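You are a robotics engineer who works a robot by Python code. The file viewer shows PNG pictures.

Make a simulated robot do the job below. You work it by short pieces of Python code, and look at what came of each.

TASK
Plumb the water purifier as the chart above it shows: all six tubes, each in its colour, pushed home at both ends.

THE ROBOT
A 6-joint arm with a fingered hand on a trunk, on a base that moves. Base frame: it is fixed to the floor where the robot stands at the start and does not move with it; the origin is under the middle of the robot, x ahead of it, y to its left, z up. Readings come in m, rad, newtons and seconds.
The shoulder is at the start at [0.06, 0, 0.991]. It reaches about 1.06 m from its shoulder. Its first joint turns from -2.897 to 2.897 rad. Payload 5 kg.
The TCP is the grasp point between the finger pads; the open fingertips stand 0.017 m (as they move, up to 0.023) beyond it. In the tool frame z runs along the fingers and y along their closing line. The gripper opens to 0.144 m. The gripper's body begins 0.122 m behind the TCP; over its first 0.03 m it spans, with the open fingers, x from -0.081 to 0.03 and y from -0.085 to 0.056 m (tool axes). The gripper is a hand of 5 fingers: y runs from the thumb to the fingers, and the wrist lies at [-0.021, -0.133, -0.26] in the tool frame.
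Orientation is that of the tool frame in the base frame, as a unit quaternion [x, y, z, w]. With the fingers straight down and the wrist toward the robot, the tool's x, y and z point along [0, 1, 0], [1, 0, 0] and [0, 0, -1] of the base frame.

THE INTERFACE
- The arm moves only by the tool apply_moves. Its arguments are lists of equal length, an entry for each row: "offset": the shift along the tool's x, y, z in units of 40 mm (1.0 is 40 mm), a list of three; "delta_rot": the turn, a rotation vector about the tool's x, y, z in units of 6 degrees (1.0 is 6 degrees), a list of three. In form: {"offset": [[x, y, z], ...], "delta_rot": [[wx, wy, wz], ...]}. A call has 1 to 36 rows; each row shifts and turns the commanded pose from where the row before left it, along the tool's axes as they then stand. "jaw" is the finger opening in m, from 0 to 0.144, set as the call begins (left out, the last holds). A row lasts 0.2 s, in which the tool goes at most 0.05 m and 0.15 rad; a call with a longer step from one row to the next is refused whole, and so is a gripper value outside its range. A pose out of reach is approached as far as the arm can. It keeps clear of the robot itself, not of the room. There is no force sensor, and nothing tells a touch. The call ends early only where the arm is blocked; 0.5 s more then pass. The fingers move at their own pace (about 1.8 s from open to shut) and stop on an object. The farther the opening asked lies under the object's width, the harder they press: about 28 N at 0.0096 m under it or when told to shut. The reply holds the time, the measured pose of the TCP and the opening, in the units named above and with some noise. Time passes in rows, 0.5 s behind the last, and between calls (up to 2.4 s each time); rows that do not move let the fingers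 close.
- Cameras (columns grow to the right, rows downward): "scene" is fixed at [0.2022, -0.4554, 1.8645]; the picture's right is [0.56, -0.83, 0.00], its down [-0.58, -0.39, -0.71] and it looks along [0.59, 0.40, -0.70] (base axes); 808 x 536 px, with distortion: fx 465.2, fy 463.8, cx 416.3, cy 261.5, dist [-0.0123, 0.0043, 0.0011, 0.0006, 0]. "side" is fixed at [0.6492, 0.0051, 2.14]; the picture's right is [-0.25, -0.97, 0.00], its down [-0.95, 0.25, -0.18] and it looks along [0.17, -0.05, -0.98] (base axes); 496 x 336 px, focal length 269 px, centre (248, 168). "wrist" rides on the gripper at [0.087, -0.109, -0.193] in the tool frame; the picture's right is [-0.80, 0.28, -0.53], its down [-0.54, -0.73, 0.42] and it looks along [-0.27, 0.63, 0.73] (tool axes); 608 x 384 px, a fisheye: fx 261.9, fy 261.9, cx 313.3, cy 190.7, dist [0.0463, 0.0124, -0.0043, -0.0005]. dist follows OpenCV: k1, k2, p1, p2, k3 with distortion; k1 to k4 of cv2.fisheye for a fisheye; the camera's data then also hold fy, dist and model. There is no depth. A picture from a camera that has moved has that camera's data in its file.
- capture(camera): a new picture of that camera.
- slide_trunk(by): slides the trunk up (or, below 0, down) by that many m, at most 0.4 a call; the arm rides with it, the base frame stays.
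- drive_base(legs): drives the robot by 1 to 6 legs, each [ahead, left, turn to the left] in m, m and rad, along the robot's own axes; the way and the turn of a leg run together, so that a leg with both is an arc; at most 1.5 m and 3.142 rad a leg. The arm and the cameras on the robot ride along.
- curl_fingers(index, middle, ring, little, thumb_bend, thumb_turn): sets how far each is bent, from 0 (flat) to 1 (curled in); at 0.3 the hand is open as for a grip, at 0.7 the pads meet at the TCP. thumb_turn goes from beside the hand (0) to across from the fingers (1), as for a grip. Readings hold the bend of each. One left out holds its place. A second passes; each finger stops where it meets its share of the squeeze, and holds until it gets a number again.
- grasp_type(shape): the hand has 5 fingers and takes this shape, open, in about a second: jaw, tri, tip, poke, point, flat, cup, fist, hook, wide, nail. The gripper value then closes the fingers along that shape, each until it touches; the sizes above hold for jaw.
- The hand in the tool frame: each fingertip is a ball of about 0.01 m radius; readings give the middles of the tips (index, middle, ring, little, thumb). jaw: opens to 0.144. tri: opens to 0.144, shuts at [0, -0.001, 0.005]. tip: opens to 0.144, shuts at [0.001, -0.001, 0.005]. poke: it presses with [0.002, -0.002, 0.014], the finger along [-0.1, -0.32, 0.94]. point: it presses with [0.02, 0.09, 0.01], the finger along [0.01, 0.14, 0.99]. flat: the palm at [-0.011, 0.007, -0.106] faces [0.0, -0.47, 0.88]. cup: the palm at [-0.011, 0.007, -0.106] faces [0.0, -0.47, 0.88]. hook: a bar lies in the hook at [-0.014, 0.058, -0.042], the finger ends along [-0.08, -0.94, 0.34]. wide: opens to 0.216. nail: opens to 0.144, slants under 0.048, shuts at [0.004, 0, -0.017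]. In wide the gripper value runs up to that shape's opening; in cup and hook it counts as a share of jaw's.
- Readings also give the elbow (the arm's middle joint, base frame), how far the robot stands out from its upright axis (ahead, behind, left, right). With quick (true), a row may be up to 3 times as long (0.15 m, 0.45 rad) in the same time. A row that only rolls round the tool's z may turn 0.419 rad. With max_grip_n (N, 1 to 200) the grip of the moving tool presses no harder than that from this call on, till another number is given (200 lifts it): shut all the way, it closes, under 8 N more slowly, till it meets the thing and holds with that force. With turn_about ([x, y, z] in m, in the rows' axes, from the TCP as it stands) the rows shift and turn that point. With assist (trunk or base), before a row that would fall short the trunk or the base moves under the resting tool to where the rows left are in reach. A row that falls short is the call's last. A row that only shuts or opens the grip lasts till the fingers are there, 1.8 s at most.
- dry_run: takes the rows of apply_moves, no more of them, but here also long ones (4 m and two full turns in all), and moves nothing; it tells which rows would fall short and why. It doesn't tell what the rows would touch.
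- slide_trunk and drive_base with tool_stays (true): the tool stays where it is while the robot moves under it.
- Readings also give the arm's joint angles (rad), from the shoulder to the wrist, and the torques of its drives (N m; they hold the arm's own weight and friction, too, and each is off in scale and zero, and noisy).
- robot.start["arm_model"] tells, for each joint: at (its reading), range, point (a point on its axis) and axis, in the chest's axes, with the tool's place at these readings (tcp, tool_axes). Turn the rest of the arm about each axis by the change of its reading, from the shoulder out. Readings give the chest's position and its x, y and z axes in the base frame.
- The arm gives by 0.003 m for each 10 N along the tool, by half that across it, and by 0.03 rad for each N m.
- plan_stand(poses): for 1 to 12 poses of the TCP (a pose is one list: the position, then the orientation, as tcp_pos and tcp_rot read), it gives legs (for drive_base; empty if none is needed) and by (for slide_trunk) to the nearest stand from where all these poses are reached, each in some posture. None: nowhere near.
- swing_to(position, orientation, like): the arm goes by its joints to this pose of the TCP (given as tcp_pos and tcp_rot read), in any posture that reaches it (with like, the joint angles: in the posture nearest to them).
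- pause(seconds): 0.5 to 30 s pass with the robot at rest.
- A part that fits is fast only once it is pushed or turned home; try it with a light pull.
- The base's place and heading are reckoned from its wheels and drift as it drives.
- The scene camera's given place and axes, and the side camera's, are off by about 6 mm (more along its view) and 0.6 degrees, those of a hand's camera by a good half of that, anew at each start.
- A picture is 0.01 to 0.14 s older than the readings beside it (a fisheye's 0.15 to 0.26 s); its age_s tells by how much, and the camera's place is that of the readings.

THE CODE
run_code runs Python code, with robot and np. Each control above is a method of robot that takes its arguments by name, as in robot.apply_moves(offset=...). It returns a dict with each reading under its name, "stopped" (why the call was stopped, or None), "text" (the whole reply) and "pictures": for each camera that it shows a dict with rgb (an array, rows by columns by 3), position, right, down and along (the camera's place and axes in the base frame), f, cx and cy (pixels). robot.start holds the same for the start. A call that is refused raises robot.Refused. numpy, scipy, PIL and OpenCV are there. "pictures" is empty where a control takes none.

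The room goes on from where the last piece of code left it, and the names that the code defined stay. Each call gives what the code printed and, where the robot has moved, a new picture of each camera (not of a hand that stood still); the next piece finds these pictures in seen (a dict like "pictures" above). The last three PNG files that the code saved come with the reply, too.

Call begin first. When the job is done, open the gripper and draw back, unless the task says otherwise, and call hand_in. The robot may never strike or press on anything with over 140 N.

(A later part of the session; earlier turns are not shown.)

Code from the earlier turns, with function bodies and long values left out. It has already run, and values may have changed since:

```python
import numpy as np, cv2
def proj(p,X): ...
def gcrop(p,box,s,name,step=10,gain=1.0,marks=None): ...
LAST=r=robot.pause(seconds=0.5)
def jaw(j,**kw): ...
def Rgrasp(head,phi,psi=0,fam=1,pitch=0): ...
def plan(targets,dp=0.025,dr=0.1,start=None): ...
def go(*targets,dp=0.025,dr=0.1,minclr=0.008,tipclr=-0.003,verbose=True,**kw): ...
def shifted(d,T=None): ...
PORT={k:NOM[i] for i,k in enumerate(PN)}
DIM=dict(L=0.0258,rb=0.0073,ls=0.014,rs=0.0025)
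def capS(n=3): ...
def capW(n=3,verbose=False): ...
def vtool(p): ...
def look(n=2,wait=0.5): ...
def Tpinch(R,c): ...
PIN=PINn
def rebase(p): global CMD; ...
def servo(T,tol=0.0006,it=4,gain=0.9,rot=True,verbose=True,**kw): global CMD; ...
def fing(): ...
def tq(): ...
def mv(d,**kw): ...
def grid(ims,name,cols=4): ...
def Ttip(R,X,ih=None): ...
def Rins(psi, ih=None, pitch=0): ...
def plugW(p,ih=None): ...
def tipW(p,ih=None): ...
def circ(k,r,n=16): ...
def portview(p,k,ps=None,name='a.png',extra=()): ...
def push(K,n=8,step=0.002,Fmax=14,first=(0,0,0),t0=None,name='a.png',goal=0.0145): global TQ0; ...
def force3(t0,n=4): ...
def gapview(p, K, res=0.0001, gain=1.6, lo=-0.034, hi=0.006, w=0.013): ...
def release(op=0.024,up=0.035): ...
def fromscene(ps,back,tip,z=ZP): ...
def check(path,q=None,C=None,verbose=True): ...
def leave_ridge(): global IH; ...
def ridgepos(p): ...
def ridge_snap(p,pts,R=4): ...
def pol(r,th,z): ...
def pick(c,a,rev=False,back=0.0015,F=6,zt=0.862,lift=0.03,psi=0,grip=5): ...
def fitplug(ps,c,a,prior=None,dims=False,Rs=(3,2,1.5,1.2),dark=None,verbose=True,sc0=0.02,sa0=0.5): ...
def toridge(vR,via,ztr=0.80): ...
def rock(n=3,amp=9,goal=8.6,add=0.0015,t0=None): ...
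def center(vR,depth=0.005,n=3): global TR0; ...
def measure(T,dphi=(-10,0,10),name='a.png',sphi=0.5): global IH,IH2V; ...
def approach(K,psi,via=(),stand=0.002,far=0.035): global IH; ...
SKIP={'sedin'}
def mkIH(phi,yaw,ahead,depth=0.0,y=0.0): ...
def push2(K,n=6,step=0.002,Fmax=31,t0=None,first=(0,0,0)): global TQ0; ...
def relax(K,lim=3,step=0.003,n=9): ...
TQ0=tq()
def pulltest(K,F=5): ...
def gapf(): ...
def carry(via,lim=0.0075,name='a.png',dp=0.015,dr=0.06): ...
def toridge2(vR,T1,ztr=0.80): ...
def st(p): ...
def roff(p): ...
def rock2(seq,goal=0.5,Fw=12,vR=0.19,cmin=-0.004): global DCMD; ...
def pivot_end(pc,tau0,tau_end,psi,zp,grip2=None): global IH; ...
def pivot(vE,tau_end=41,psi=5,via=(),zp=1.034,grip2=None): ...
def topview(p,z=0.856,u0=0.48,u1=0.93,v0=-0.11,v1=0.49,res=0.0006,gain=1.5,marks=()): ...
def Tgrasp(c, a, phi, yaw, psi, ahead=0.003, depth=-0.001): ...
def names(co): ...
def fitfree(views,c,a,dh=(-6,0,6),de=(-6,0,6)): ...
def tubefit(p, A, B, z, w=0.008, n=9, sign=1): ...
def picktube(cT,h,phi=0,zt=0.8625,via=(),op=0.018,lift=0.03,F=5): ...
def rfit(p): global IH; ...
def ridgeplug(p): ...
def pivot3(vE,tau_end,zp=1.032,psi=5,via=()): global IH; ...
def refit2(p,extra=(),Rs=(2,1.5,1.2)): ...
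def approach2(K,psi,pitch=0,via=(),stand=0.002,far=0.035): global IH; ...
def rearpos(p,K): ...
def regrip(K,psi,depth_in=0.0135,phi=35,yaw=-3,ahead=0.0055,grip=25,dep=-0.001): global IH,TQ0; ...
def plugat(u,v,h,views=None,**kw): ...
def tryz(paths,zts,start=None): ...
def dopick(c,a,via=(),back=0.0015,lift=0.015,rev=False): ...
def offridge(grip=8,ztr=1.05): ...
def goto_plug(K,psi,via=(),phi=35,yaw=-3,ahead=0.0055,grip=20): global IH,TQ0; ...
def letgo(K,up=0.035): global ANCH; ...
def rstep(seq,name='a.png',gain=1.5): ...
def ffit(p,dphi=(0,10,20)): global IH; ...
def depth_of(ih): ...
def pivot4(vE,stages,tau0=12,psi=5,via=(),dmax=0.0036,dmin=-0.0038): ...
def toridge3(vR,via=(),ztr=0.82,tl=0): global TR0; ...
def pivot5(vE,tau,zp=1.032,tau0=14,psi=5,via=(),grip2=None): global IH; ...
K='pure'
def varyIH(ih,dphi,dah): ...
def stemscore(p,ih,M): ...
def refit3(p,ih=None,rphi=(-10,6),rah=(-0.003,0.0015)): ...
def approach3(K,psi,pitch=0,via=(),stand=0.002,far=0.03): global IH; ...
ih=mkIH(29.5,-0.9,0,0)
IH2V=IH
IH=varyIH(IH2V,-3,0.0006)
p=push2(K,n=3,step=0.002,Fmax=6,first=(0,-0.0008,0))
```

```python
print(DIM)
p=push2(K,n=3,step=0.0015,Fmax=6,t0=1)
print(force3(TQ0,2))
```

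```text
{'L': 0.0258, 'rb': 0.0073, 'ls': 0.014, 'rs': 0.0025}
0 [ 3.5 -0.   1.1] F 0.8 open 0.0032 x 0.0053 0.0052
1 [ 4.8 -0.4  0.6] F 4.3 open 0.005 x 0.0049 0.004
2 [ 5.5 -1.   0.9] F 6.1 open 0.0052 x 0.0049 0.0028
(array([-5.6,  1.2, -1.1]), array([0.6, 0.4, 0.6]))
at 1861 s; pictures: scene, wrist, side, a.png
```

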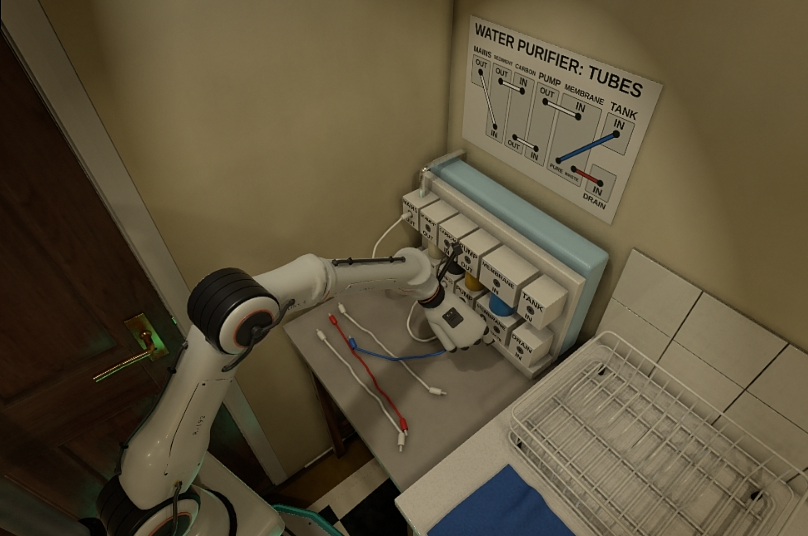

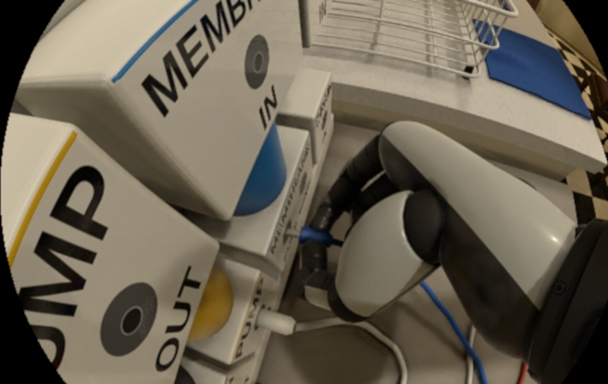

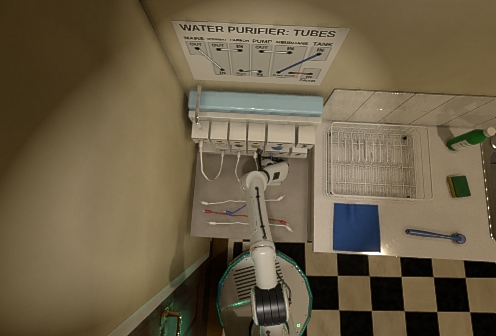

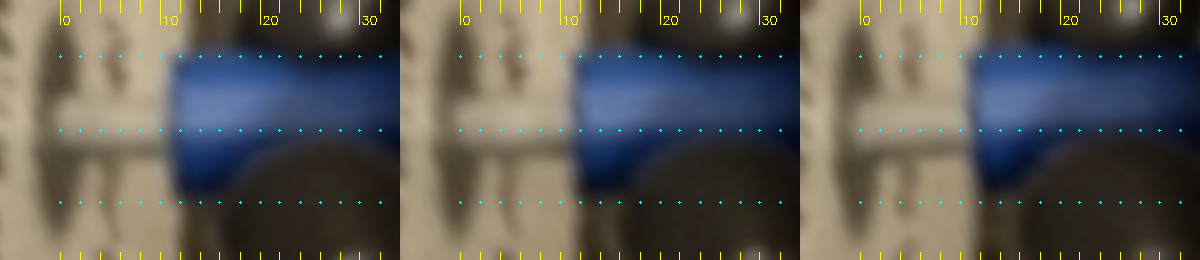

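```python
p=capW(4);ps=capS(8);print(fing(),'%.1f'%gapf())
portview(p,K,ps)
cs=proj(ps,PORT[K]);print(cs)
grid([gapview(p,K,res=0.00006,lo=-0.045),gcrop(ps,(cs[0]-30,cs[1]-22,cs[0]+14,cs[1]+22),16,None,gain=1.8)],'b.png',2)
```

```text
open 0.0052 idx [0.0049, 0.012, -0.0162] th [0.0028, -0.0138, -0.0177] tq [0.45, -31.93, -0.89, -16.77, -2.2, -1.4, 0.11] 5.8
[482.60112718 317.26536615]
at 1861 s; pictures: a.png, b.png
```

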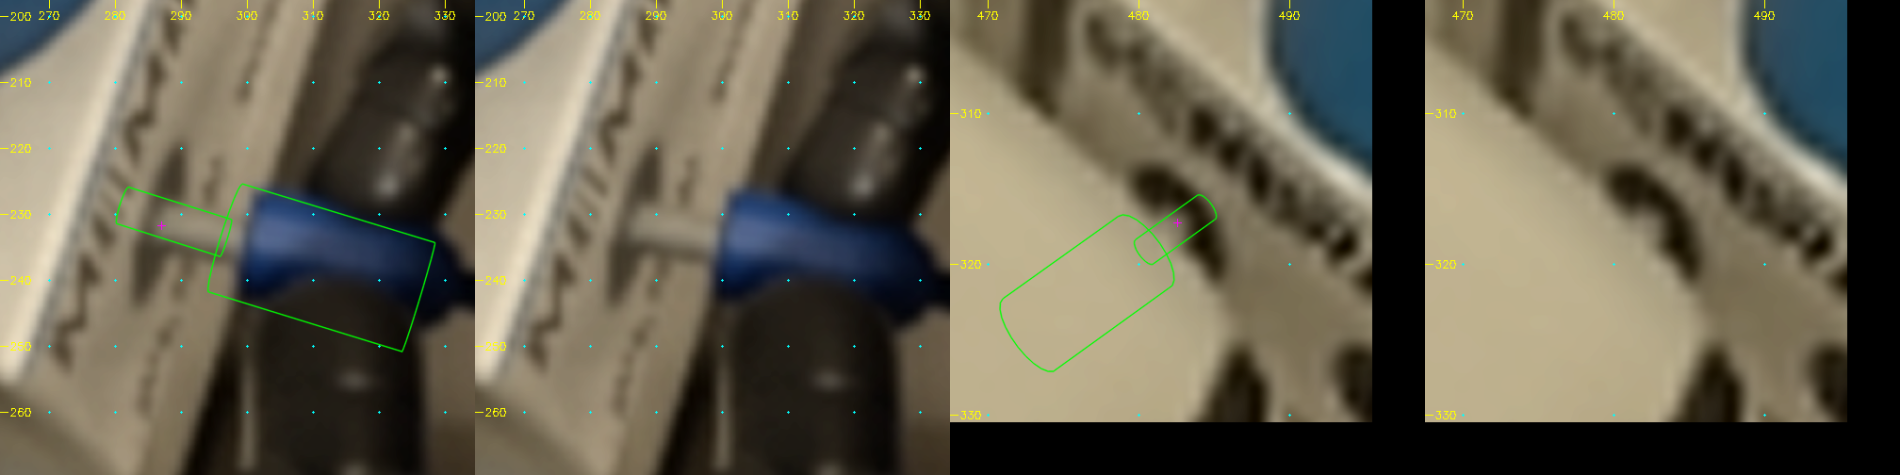

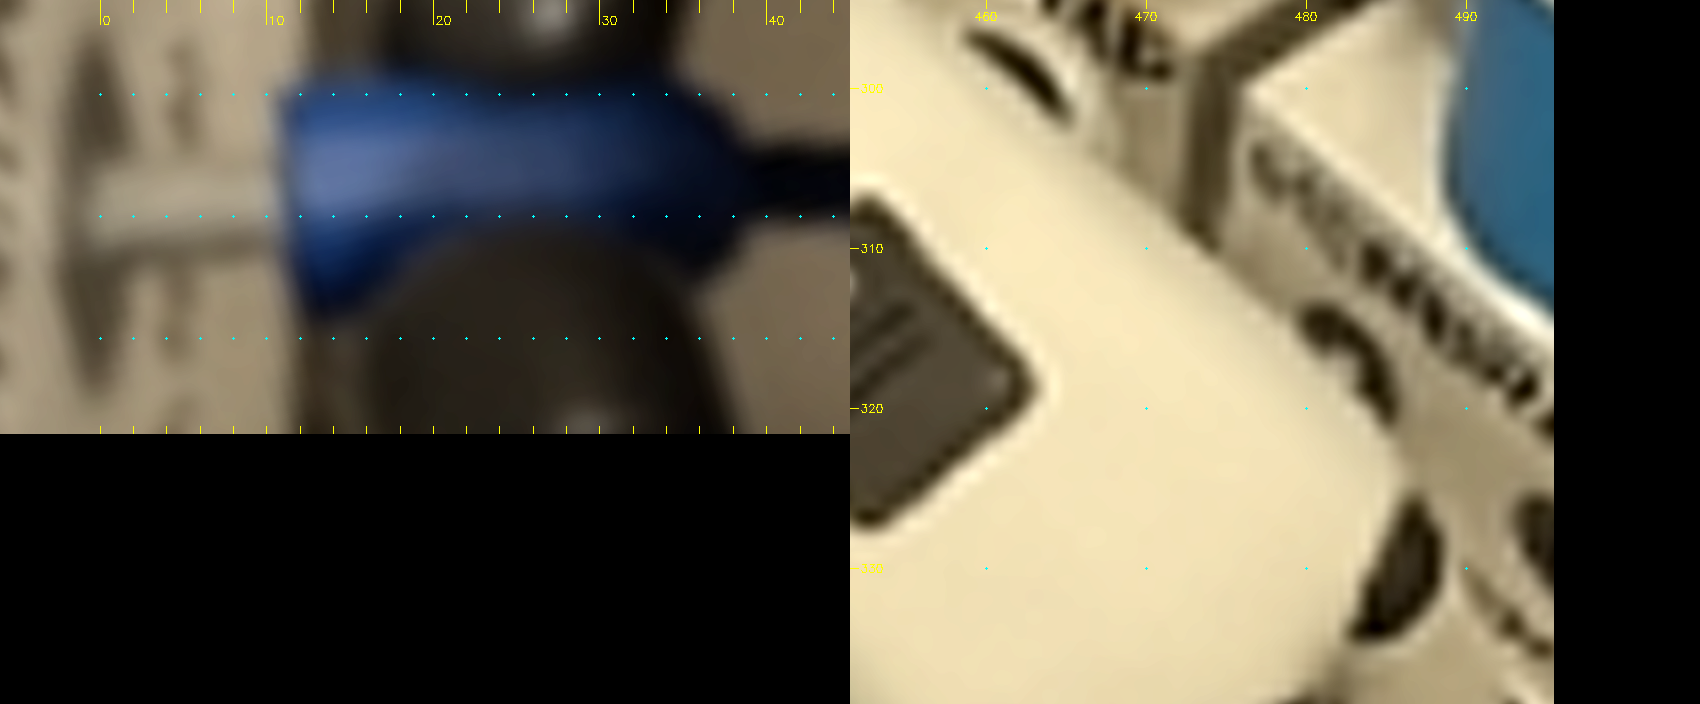

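```python
mv([0,0.0016,0.0012],dp=0.002);p=look(3);im1=gapview(p,K,lo=-0.042);print(fing(),force3(TQ0,2),np.round((tipW(p)-PORT[K])*1000,1))
jaw(0.0,max_grip_n=16);p=look(3,1.0);im2=gapview(p,K,lo=-0.042);print(fing(),force3(TQ0,2),np.round((tipW(p)-PORT[K])*1000,1))
grid([im1,im2],'a.png',2)
```

```text
open 0.0050 idx [0.0049, 0.012, -0.0162] th [0.0044, -0.0128, -0.017] tq [-1.25, -32.13, -0.91, -16.77, -1.94, -1.68, 0.02] (array([-5.2, -0.7, -1.2]), array([0.6, 0.4, 0.6])) [5.3 0.4 1.8]
open 0.0041 idx [0.0051, 0.0114, -0.0155] th [0.0044, -0.0128, -0.017] tq [-0.24, -31.93, -0.72, -15.75, -1.89, -1.5, -0.04] (array([-4. , -0.6, -1.2]), array([0.6, 0.4, 0.6])) [5.6 0.9 2.1]
at 1866 s; pictures: scene, wrist, side, a.png
```

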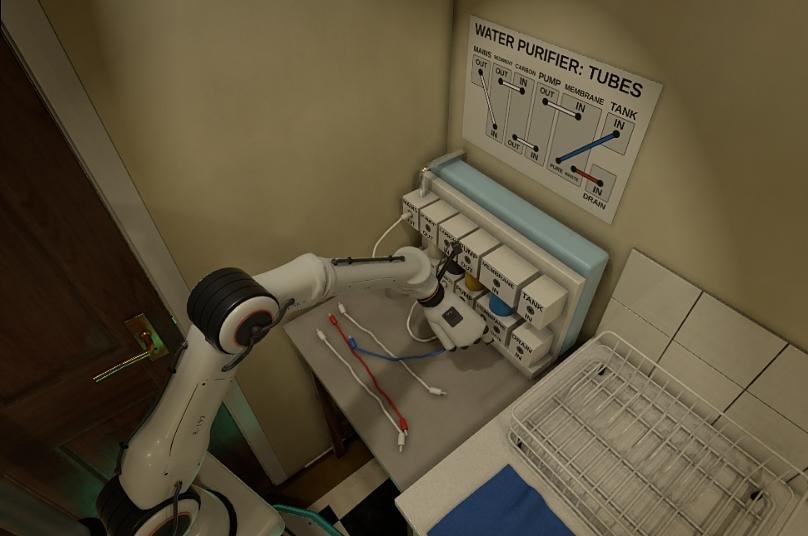

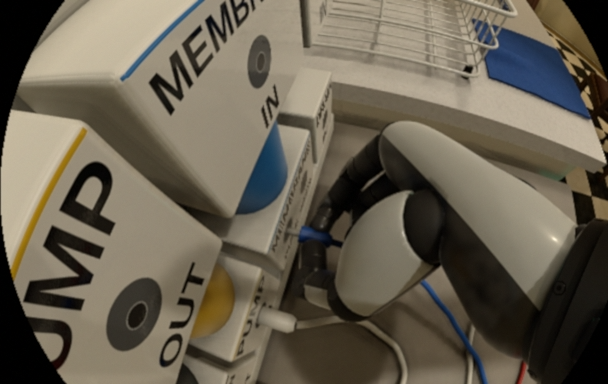

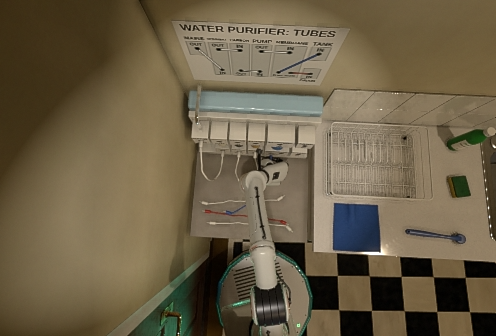

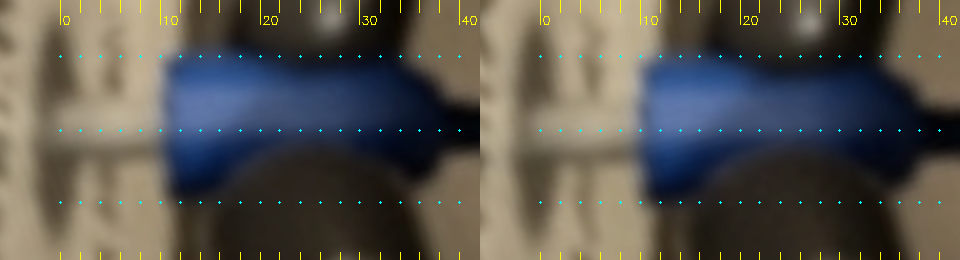

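```python
p=push2(K,n=4,step=0.0015,Fmax=10.5,t0=1);print(force3(TQ0,2))
```

```text
0 [6.1 0.1 1.9] F 7.7 open 0.0041 x 0.0051 0.003
1 [ 7.2 -0.   2. ] F 11.4 open 0.005 x 0.0051 0.0034
(array([-10.4,  -0.8,  -0.7]), array([0.5, 0.4, 0.6]))
at 1869 s; pictures: scene, wrist, side, a.png
```

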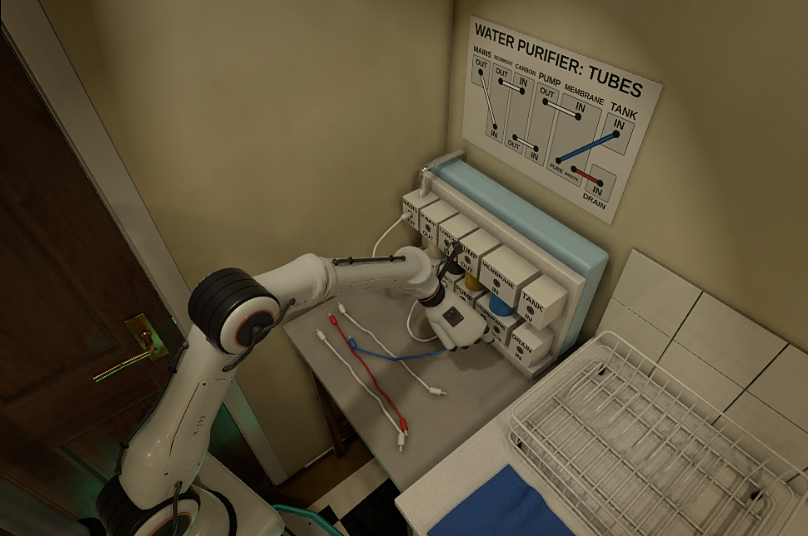

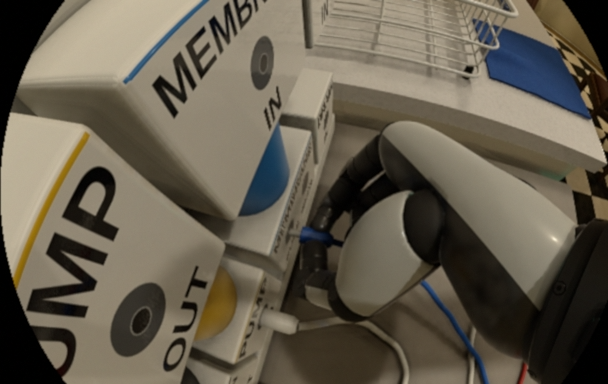

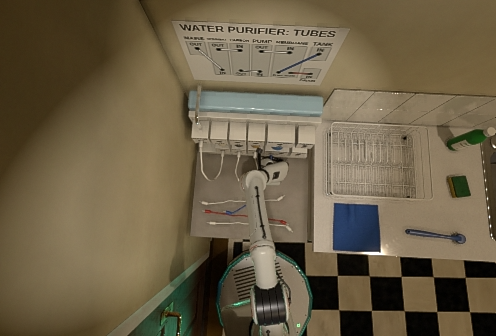

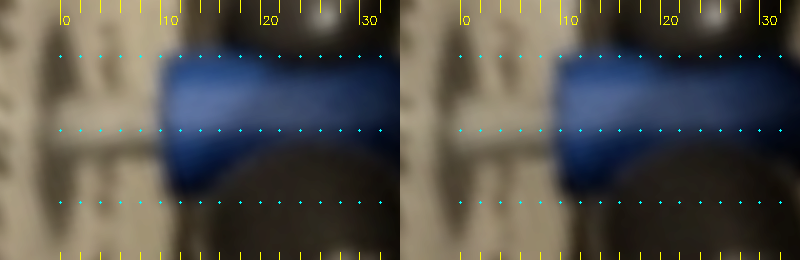

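```python
jaw(0.0,max_grip_n=22);p=look(2,1.0);print(fing(),force3(TQ0,2))
p=push2(K,n=4,step=0.0013,Fmax=15.5,t0=1,first=(0,0.0006,0));print(force3(TQ0,2))
```

```text
open 0.0043 idx [0.0051, 0.0114, -0.0155] th [0.0024, -0.0131, -0.0184] tq [-0.5, -33.09, -0.84, -18.79, -2.39, -2.56, 0.22] (array([-10.3,  -0.8,  -1.3]), array([0.5, 0.4, 0.6]))
0 [8.2 0.  1.6] F 16.0 open 0.0047 x 0.0053 0.0018
(array([-12.8,  -1.9,  -1. ]), array([0.5, 0.4, 0.6]))
at 1874 s; pictures: scene, wrist, side, a.png
```

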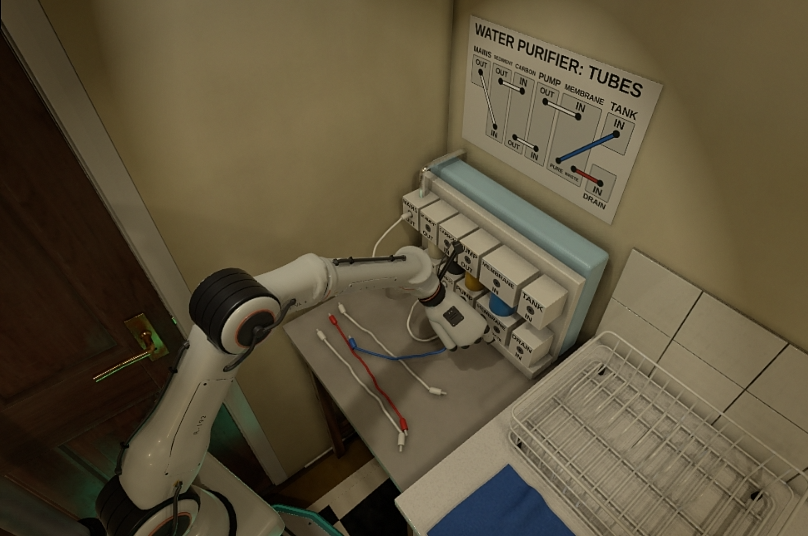

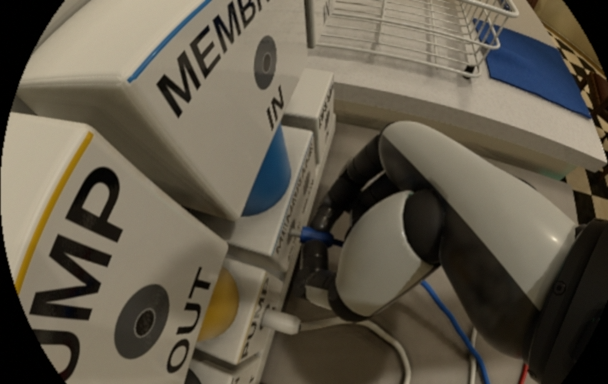

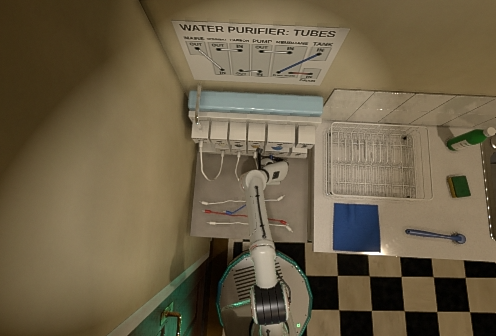

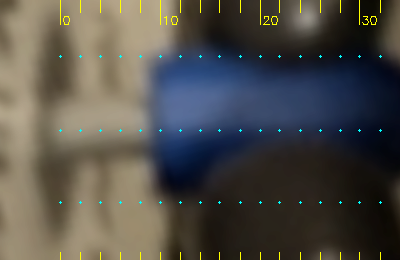

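```python
mv([0,0.0012,0.0008],dp=0.002);p=look(3);im1=gapview(p,K,lo=-0.042);print(fing(),force3(TQ0,2),np.round((tipW(p)-PORT[K])*1000,1))
ps=capS(6);cs=proj(ps,PORT[K])
grid([im1,gcrop(ps,(cs[0]-30,cs[1]-15,cs[0]+14,cs[1]+22),8,None,gain=1.8)],'a.png',2)
```

```text
open 0.0047 idx [0.0045, 0.0119, -0.0162] th [0.0037, -0.0124, -0.0185] tq [-2.35, -33.54, -0.56, -19.04, -2.07, -2.91, 0.05] (array([-9.1, -3.4, -1.9]), array([0.5, 0.4, 0.6])) [9.7 1.1 2.5]
at 1876 s; pictures: scene, wrist, side, a.png
```

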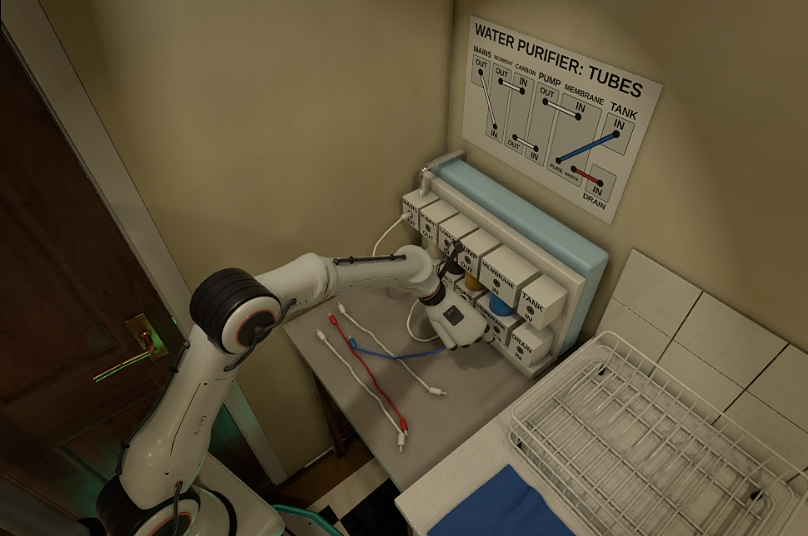

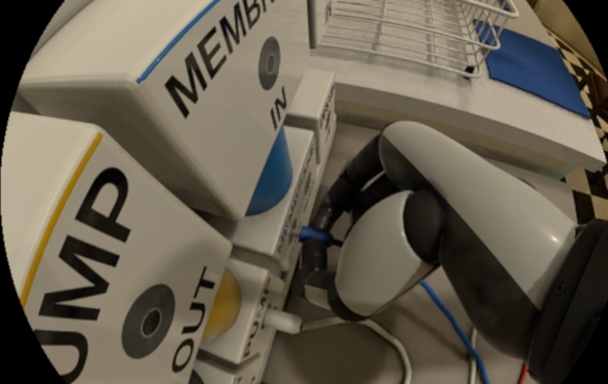

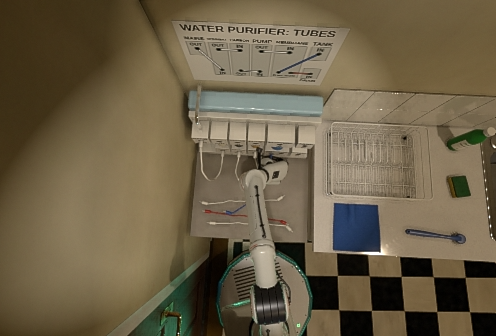

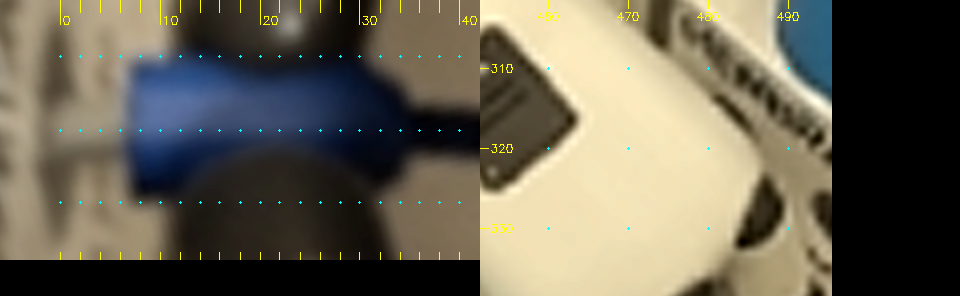

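```python
p=push2(K,n=7,step=0.0015,Fmax=21,t0=1,first=(0,-0.0004,0));print(force3(TQ0,2))
```

```text
0 [9.8 1.  2.6] F 14.0 open 0.0048 x 0.0045 0.0037
1 [10.1  0.9  2.6] F 17.6 open 0.0051 x 0.0044 0.0037
2 [10.4  0.9  2.6] F 19.9 open 0.0051 x 0.0046 0.0037
3 [11.5  1.1  3.2] F 17.7 open 0.0049 x 0.0051 0.0007
4 [12.8  0.9  3.3] F 19.3 open 0.0048 x 0.0051 0.0005
5 [13.   0.3  3. ] F 21.1 open 0.0051 x 0.0051 -0.0004
(array([-21.1,  -0.8,   2. ]), array([0.5, 0.4, 0.6]))
at 1882 s; pictures: scene, wrist, side, a.png
```

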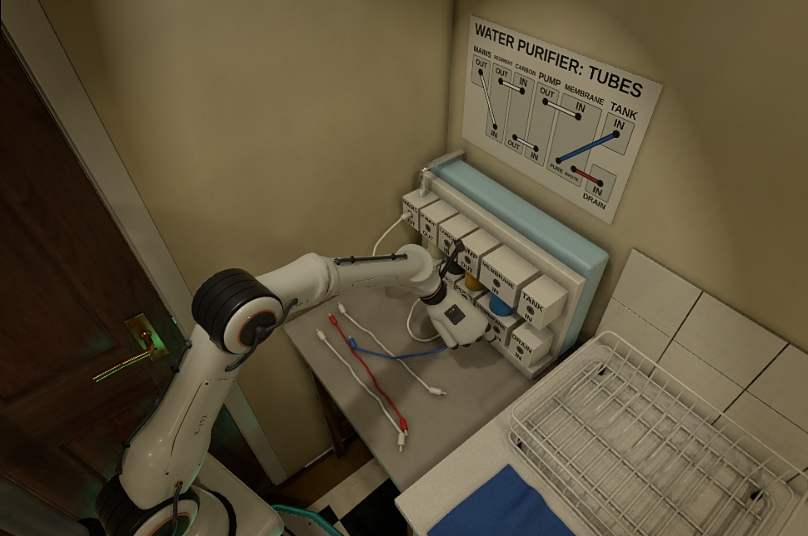

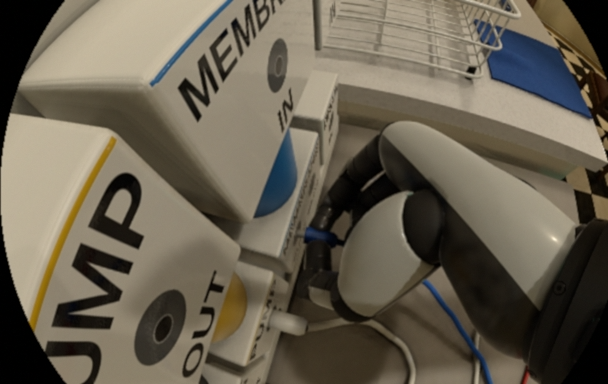

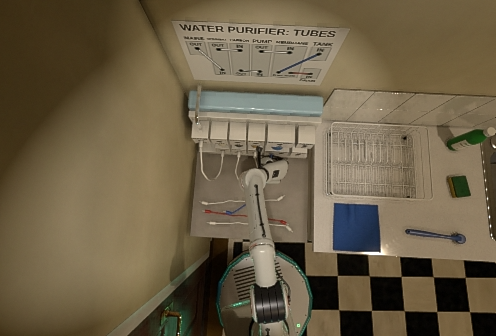

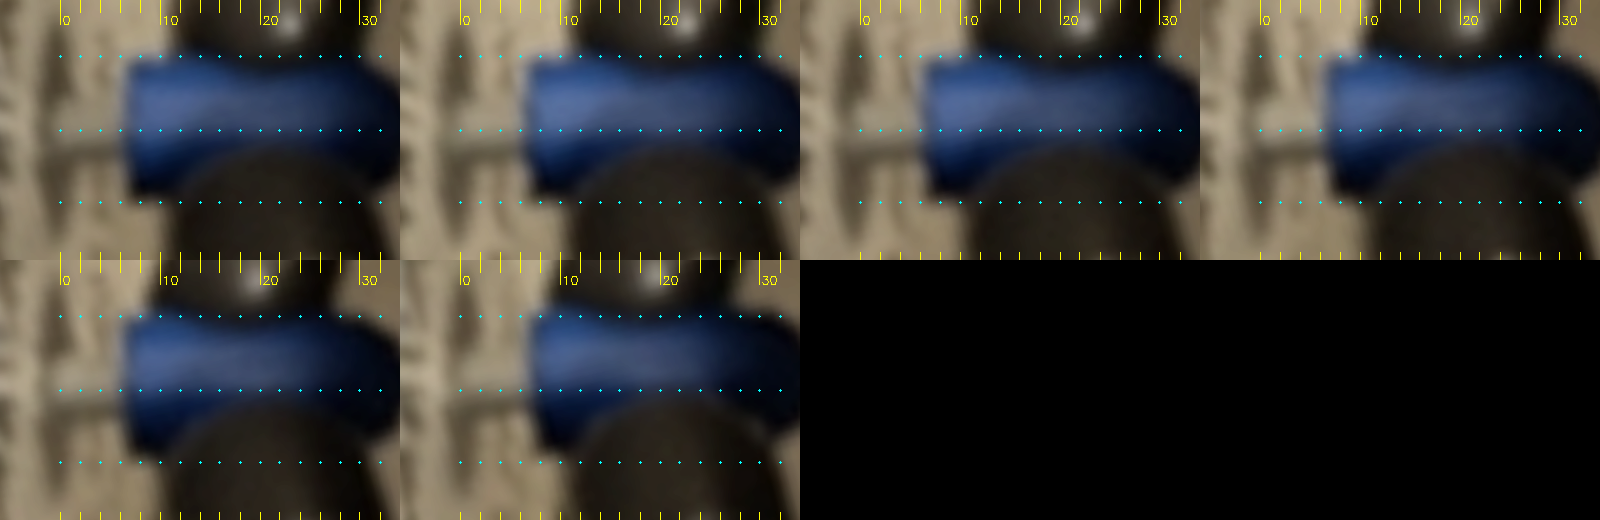

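```python
p=relax(K,lim=3,step=0.002);p=capW(3);print(fing(),force3(TQ0,2),np.round((tipW(p)-PORT[K])*1000,1));im1=gapview(p,K,lo=-0.042)
ps=capS(6);cs=proj(ps,PORT[K])
grid([im1,gcrop(ps,(cs[0]-30,cs[1]-15,cs[0]+14,cs[1]+22),8,None,gain=1.8)],'a.png',2)
```

```text
16.6 13.8 8.7 6.8 3.4 
open 0.0041 idx [0.0051, 0.0119, -0.0162] th [0.0009, -0.0131, -0.018] tq [-1.37, -30.91, -1.26, -15.14, -1.39, -1.28, -0.22] (array([-1.4, -2.3, -0.4]), array([0.5, 0.4, 0.6])) [11.8  1.3  4.1]
at 1887 s; pictures: scene, wrist, side, a.png
```

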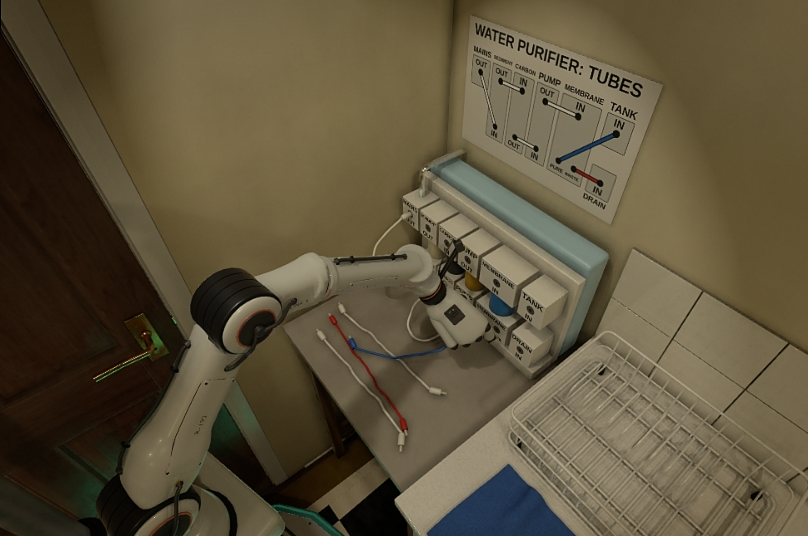

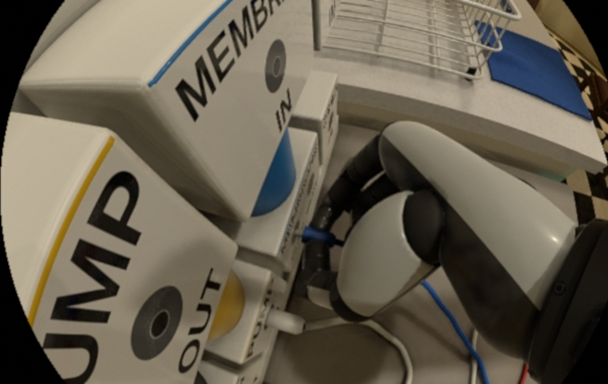

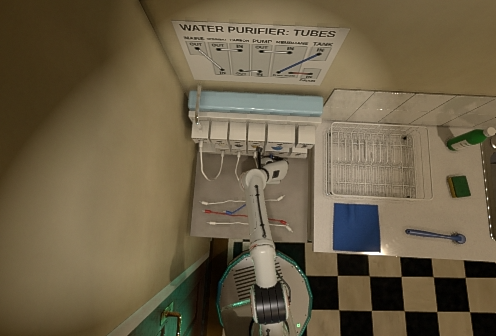

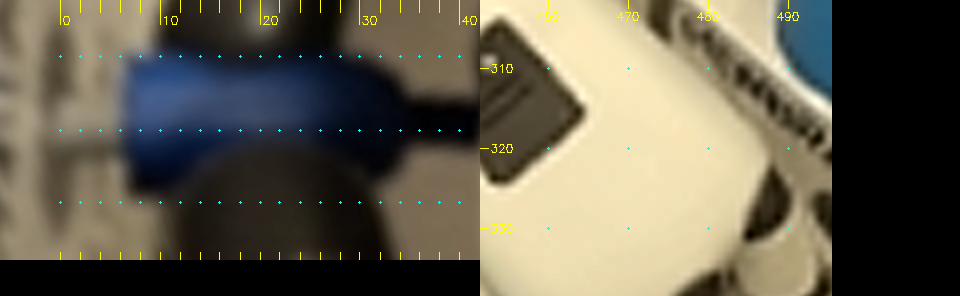

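```python
print(np.round(((vtool(p)@np.r_[PIN,1])[:3]-PORT[K])*1000,1))
mv([0,-0.0008,-0.0012],dp=0.002);p=look(2);print(force3(TQ0,2),np.round(((vtool(p)@np.r_[PIN,1])[:3]-PORT[K])*1000,1));im0=gapview(p,K,lo=-0.042)
jaw(0.016,max_grip_n=10);p=look(3,1.0);print(fing());im1=gapview(p,K,lo=-0.042)
grid([im0,im1],'a.png',2)
```

```text
[-20.    1.3   1.3]
(array([ 0.6, -1.7,  1.5]), array([0.5, 0.4, 0.6])) [-20.    1.3   1. ]
open 0.0171 idx [0.0041, 0.0196, -0.016] th [0.0025, -0.0191, -0.0179] tq [-0.21, -30.88, -0.85, -14.79, -1.57, -0.67, -0.06]
at 1892 s; pictures: scene, wrist, side, a.png
```

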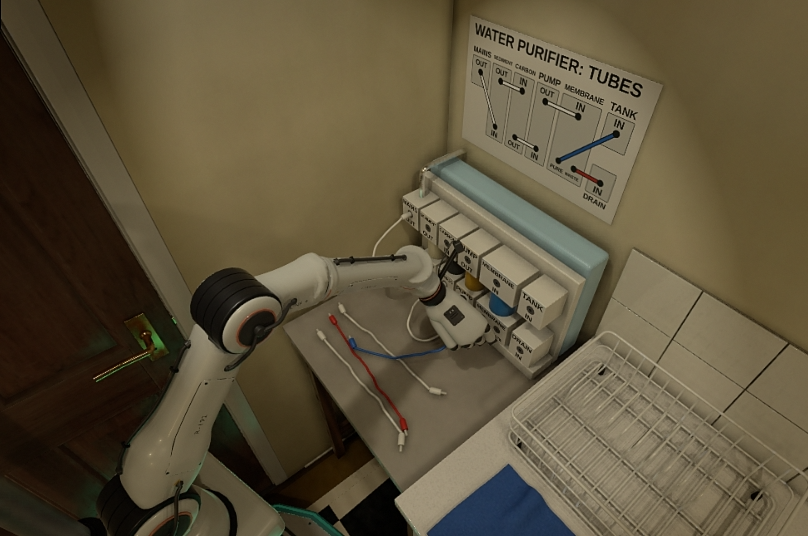

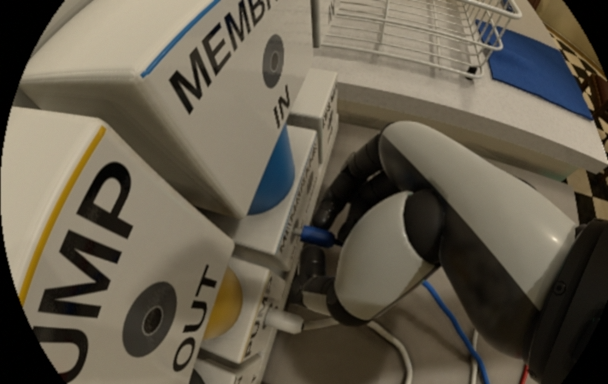

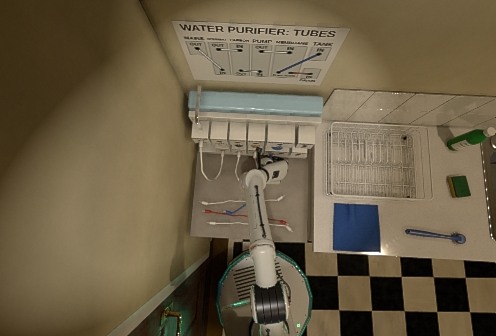

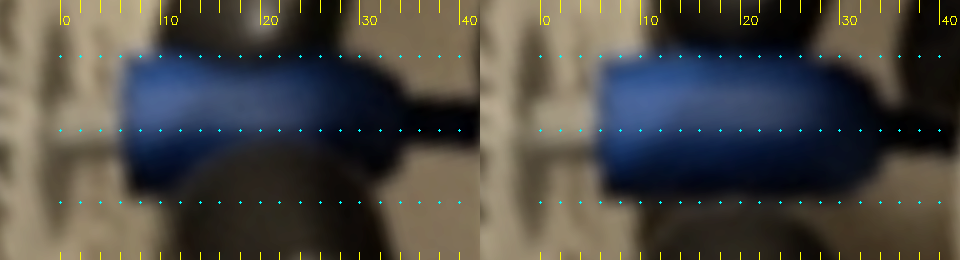

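```python
TQ0=tq();rebase(p)
jaw(0.021,max_grip_n=10);p=look(2,0.5);rebase(p)
IH=mkIH(35,-3,0.0055,-0.001,0.0);T=Ttip(Rins(15),PORT[K]+[0.0075,0,0])
go(T,dp=0.004,dr=0.03,minclr=-0.004,tipclr=-0.006,verbose=False);p=servo(T,it=3,minclr=-0.004,tipclr=-0.006);p=capW(3);im1=gapview(p,K,lo=-0.042)
TQ0=tq();jaw(0.0,max_grip_n=27);p=look(2,1.2);print(fing(),force3(TQ0,2));grid([im1,gapview(p,K,lo=-0.042)],'b.png')
```

```text
servo 1 left mm [0.2 0.4 0.2] deg [-0.25  0.29  0.28] ports 4
open 0.0084 idx [0.0047, 0.0122, -0.0157] th [0.0028, -0.0149, -0.0193] tq [-0.14, -31.17, -0.82, -13.84, -1.69, -0.31, -0.11] (array([ 1.1,  1. , -0.6]), array([0.6, 0.4, 0.6]))
at 1899 s; pictures: scene, wrist, side, b.png
```

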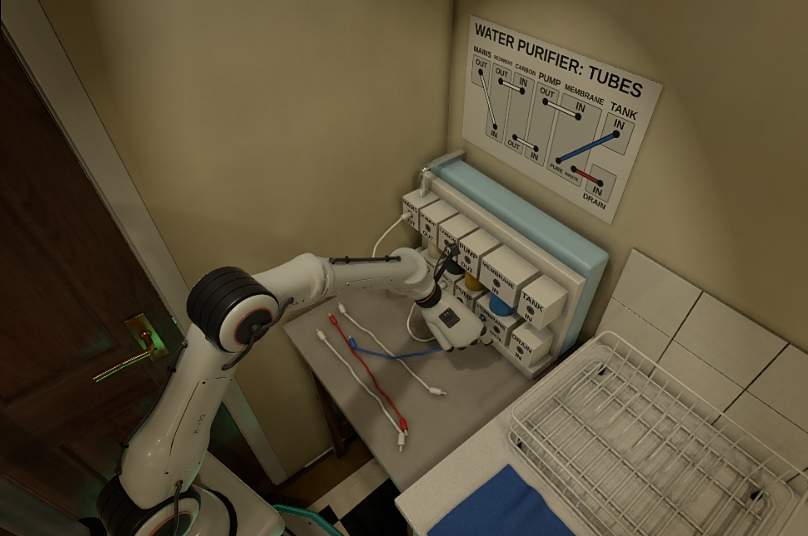

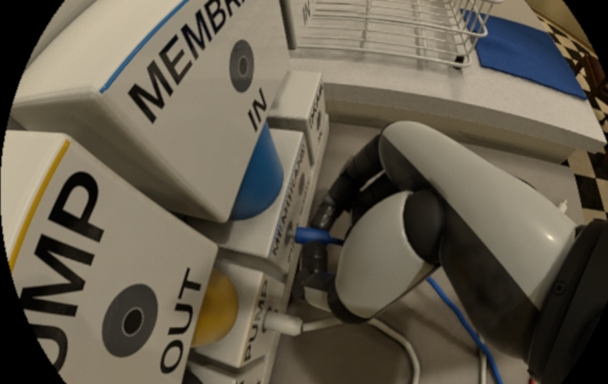

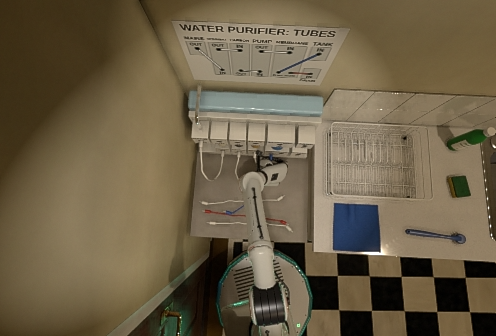

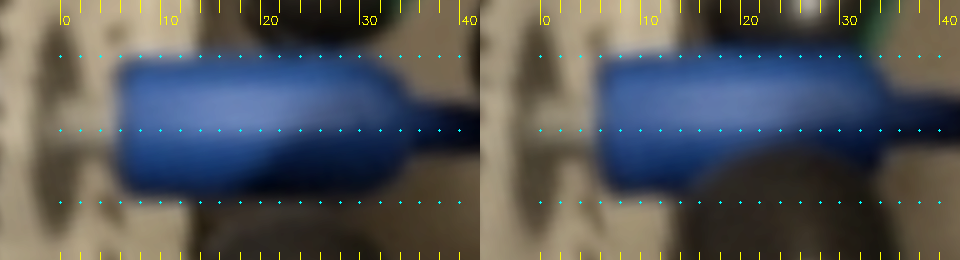

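```python
p=push2(K,n=8,step=0.0018,Fmax=22,t0=1,first=(0,0.0013,0.0003));print(force3(TQ0,2),np.round(((vtool(p)@np.r_[PIN,1])[:3]-PORT[K])*1000,1))
```

```text
0 [ 7.8 -0.  -0.5] F 3.9 open 0.0084 x 0.0048 0.0028
1 [ 8.5 -0.1 -0.1] F 6.2 open 0.0084 x 0.0048 0.0028
2 [ 9.3 -0.  -0.1] F 8.7 open 0.0085 x 0.0048 0.0028
3 [ 9.9 -0.  -0.1] F 10.4 open 0.0089 x 0.0048 0.0015
4 [11.2 -0.1 -0.4] F 13.1 open 0.0093 x 0.0052 0.0038
5 [11.7 -0.2 -0.3] F 14.6 open 0.0094 x 0.0052 0.0038
6 [15.1 -0.1  0.4] F 10.8 open 0.0093 x 0.0048 0.0038
7 [15.2 -0.1  0.4] F 12.5 open 0.0093 x 0.0047 0.0038
(array([-13.1,   1.3,  -1. ]), array([0.6, 0.4, 0.6])) [-17.2   0.5  -0.8]
at 1908 s; pictures: scene, wrist, side, a.png
```

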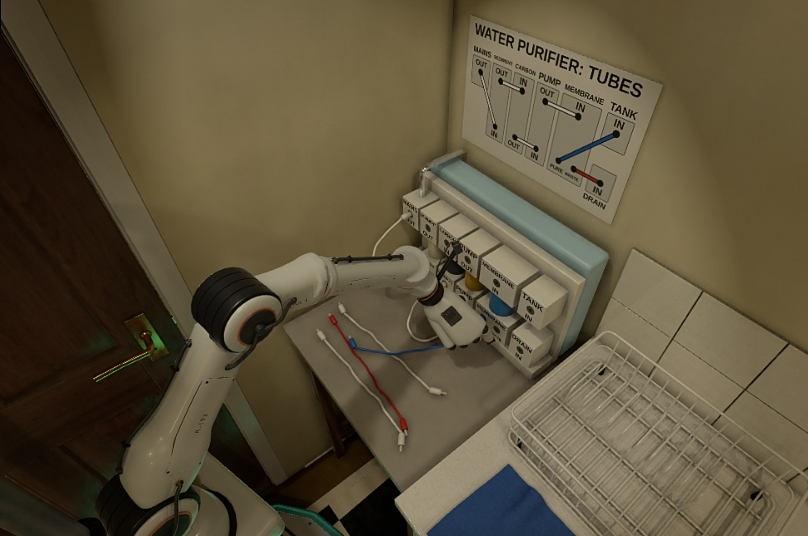

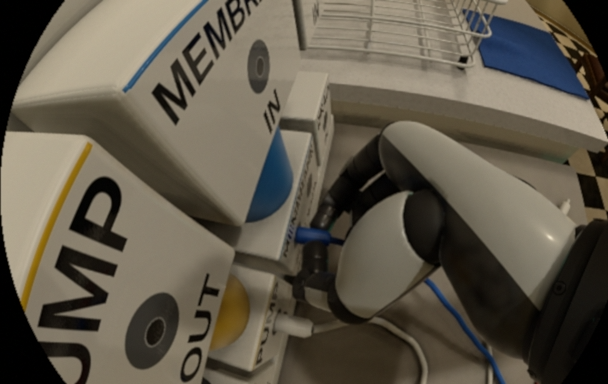

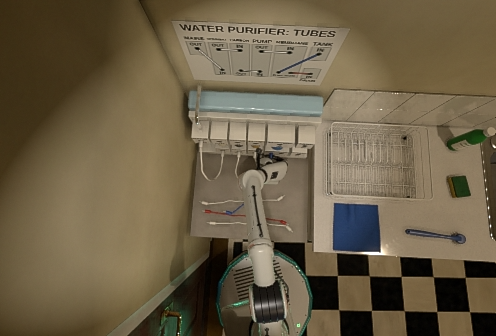

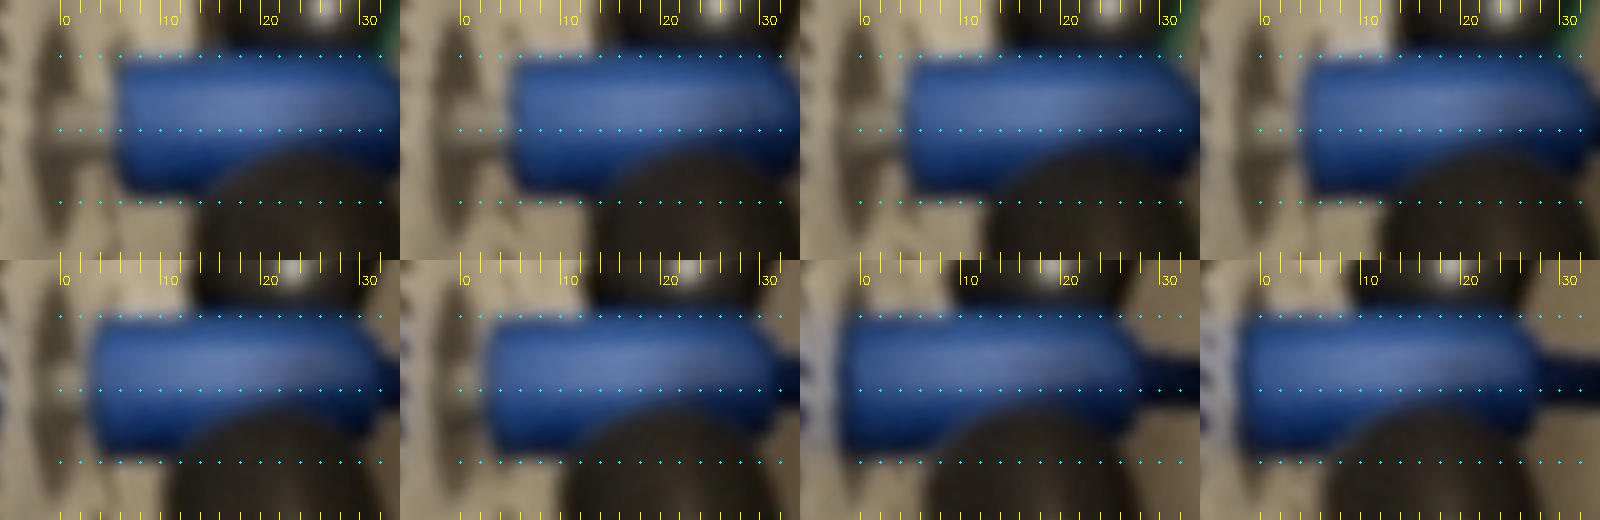

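```python
SKIP.add(K)
p=push2(K,n=5,step=0.0018,Fmax=21,t0=1);print(force3(TQ0,2))
p,ims=letgo(K);grid(ims,'b.png')
```

```text
0 [16.3 -0.8  0.1] F 16.6 open 0.0097 x 0.0047 0.0019
1 [17.6 -1.6 -0.4] F 18.5 open 0.0103 x 0.0047 0.0013
2 [18.7 -1.2 -0.1] F 20.4 open 0.0106 x 0.0047 0.0005
3 [18.7 -0.2  1. ] F 22.0 open 0.0107 x 0.0047 0.0005
(array([-24. ,   2.2,   1. ]), array([0.6, 0.4, 0.6]))
16.2 11.3 5.1
at 1920 s; pictures: scene, wrist, side, a.png, b.png
```

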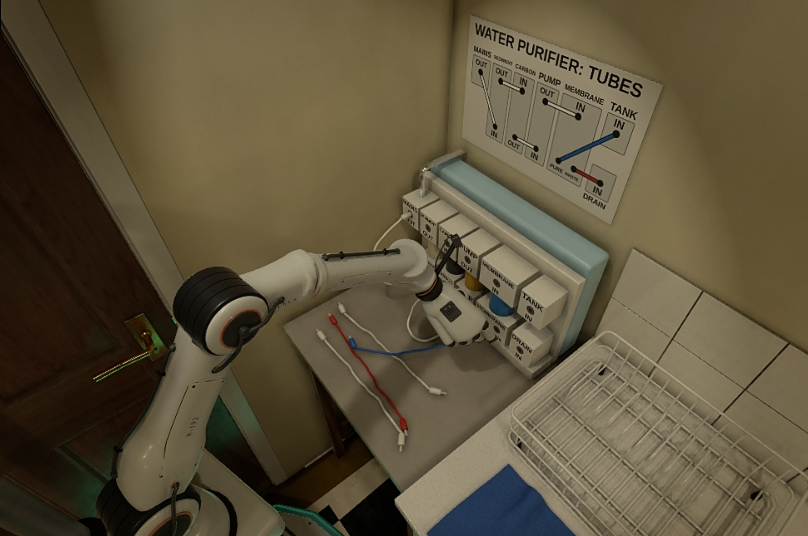

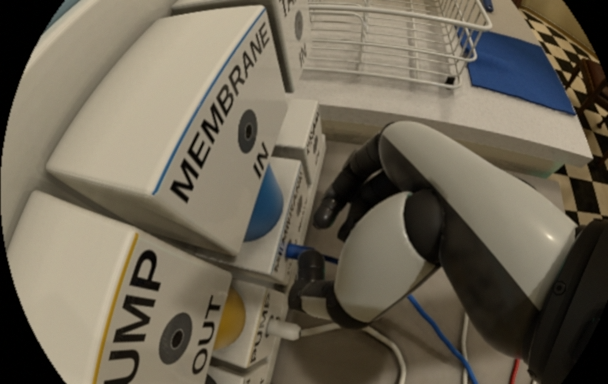

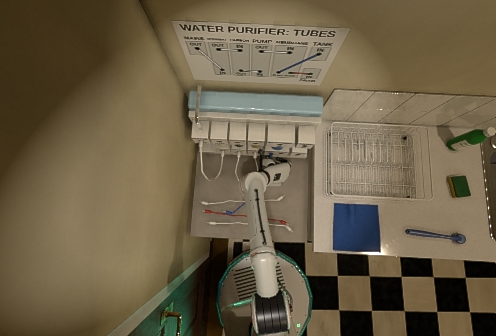

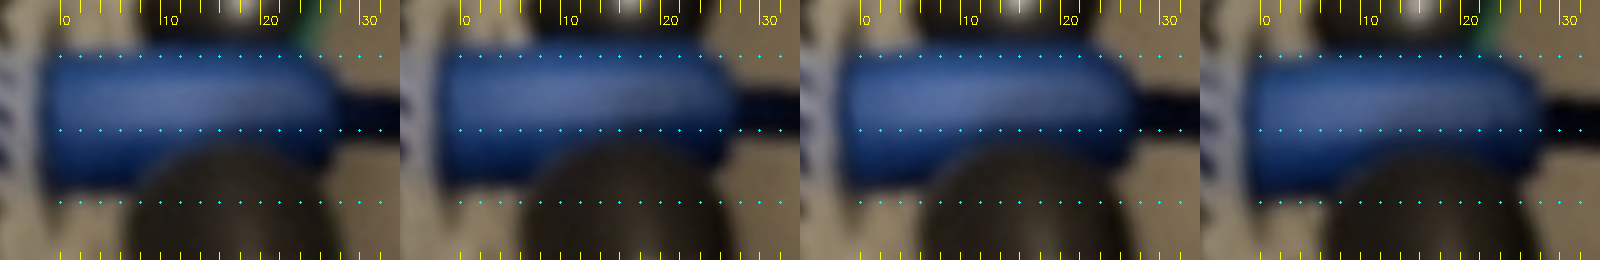

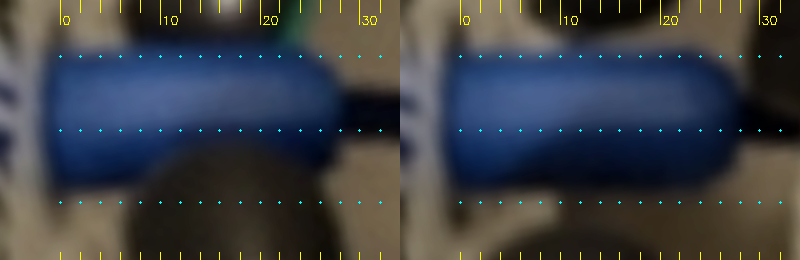

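```python
T1=shifted([-0.05,0,0.04]);T2=Tpinch(Rgrasp(0,25,10),[0.78,0.20,1.13])
check(plan([T1,T2]));go(T1,T2,dp=0.02,dr=0.08,verbose=False);p=look(2);rebase(p);ps=capS(6)
grid([topview(ps)],'a.png');print(LAST['chest position'],LAST['joint angles'])
```

```text
{'err': np.float64(0.0), 'margin': np.float64(0.66), 'maxdq': np.float64(0.09), 'minq6': np.float64(0.92), 'q': array([-0.07,  0.27,  1.51, -1.06,  1.49,  1.87]), 'tips': (0.0355, 'ttip', 'pur', 0), 'body': (0.0392, 'tIP', 'pur', 0)}
[0.111, 0.0411, 1.0776] [-0.077, 0.269, 0.0, 1.517, -1.063, 1.485, 1.88]
at 1924 s; pictures: scene, wrist, side, a.png
```

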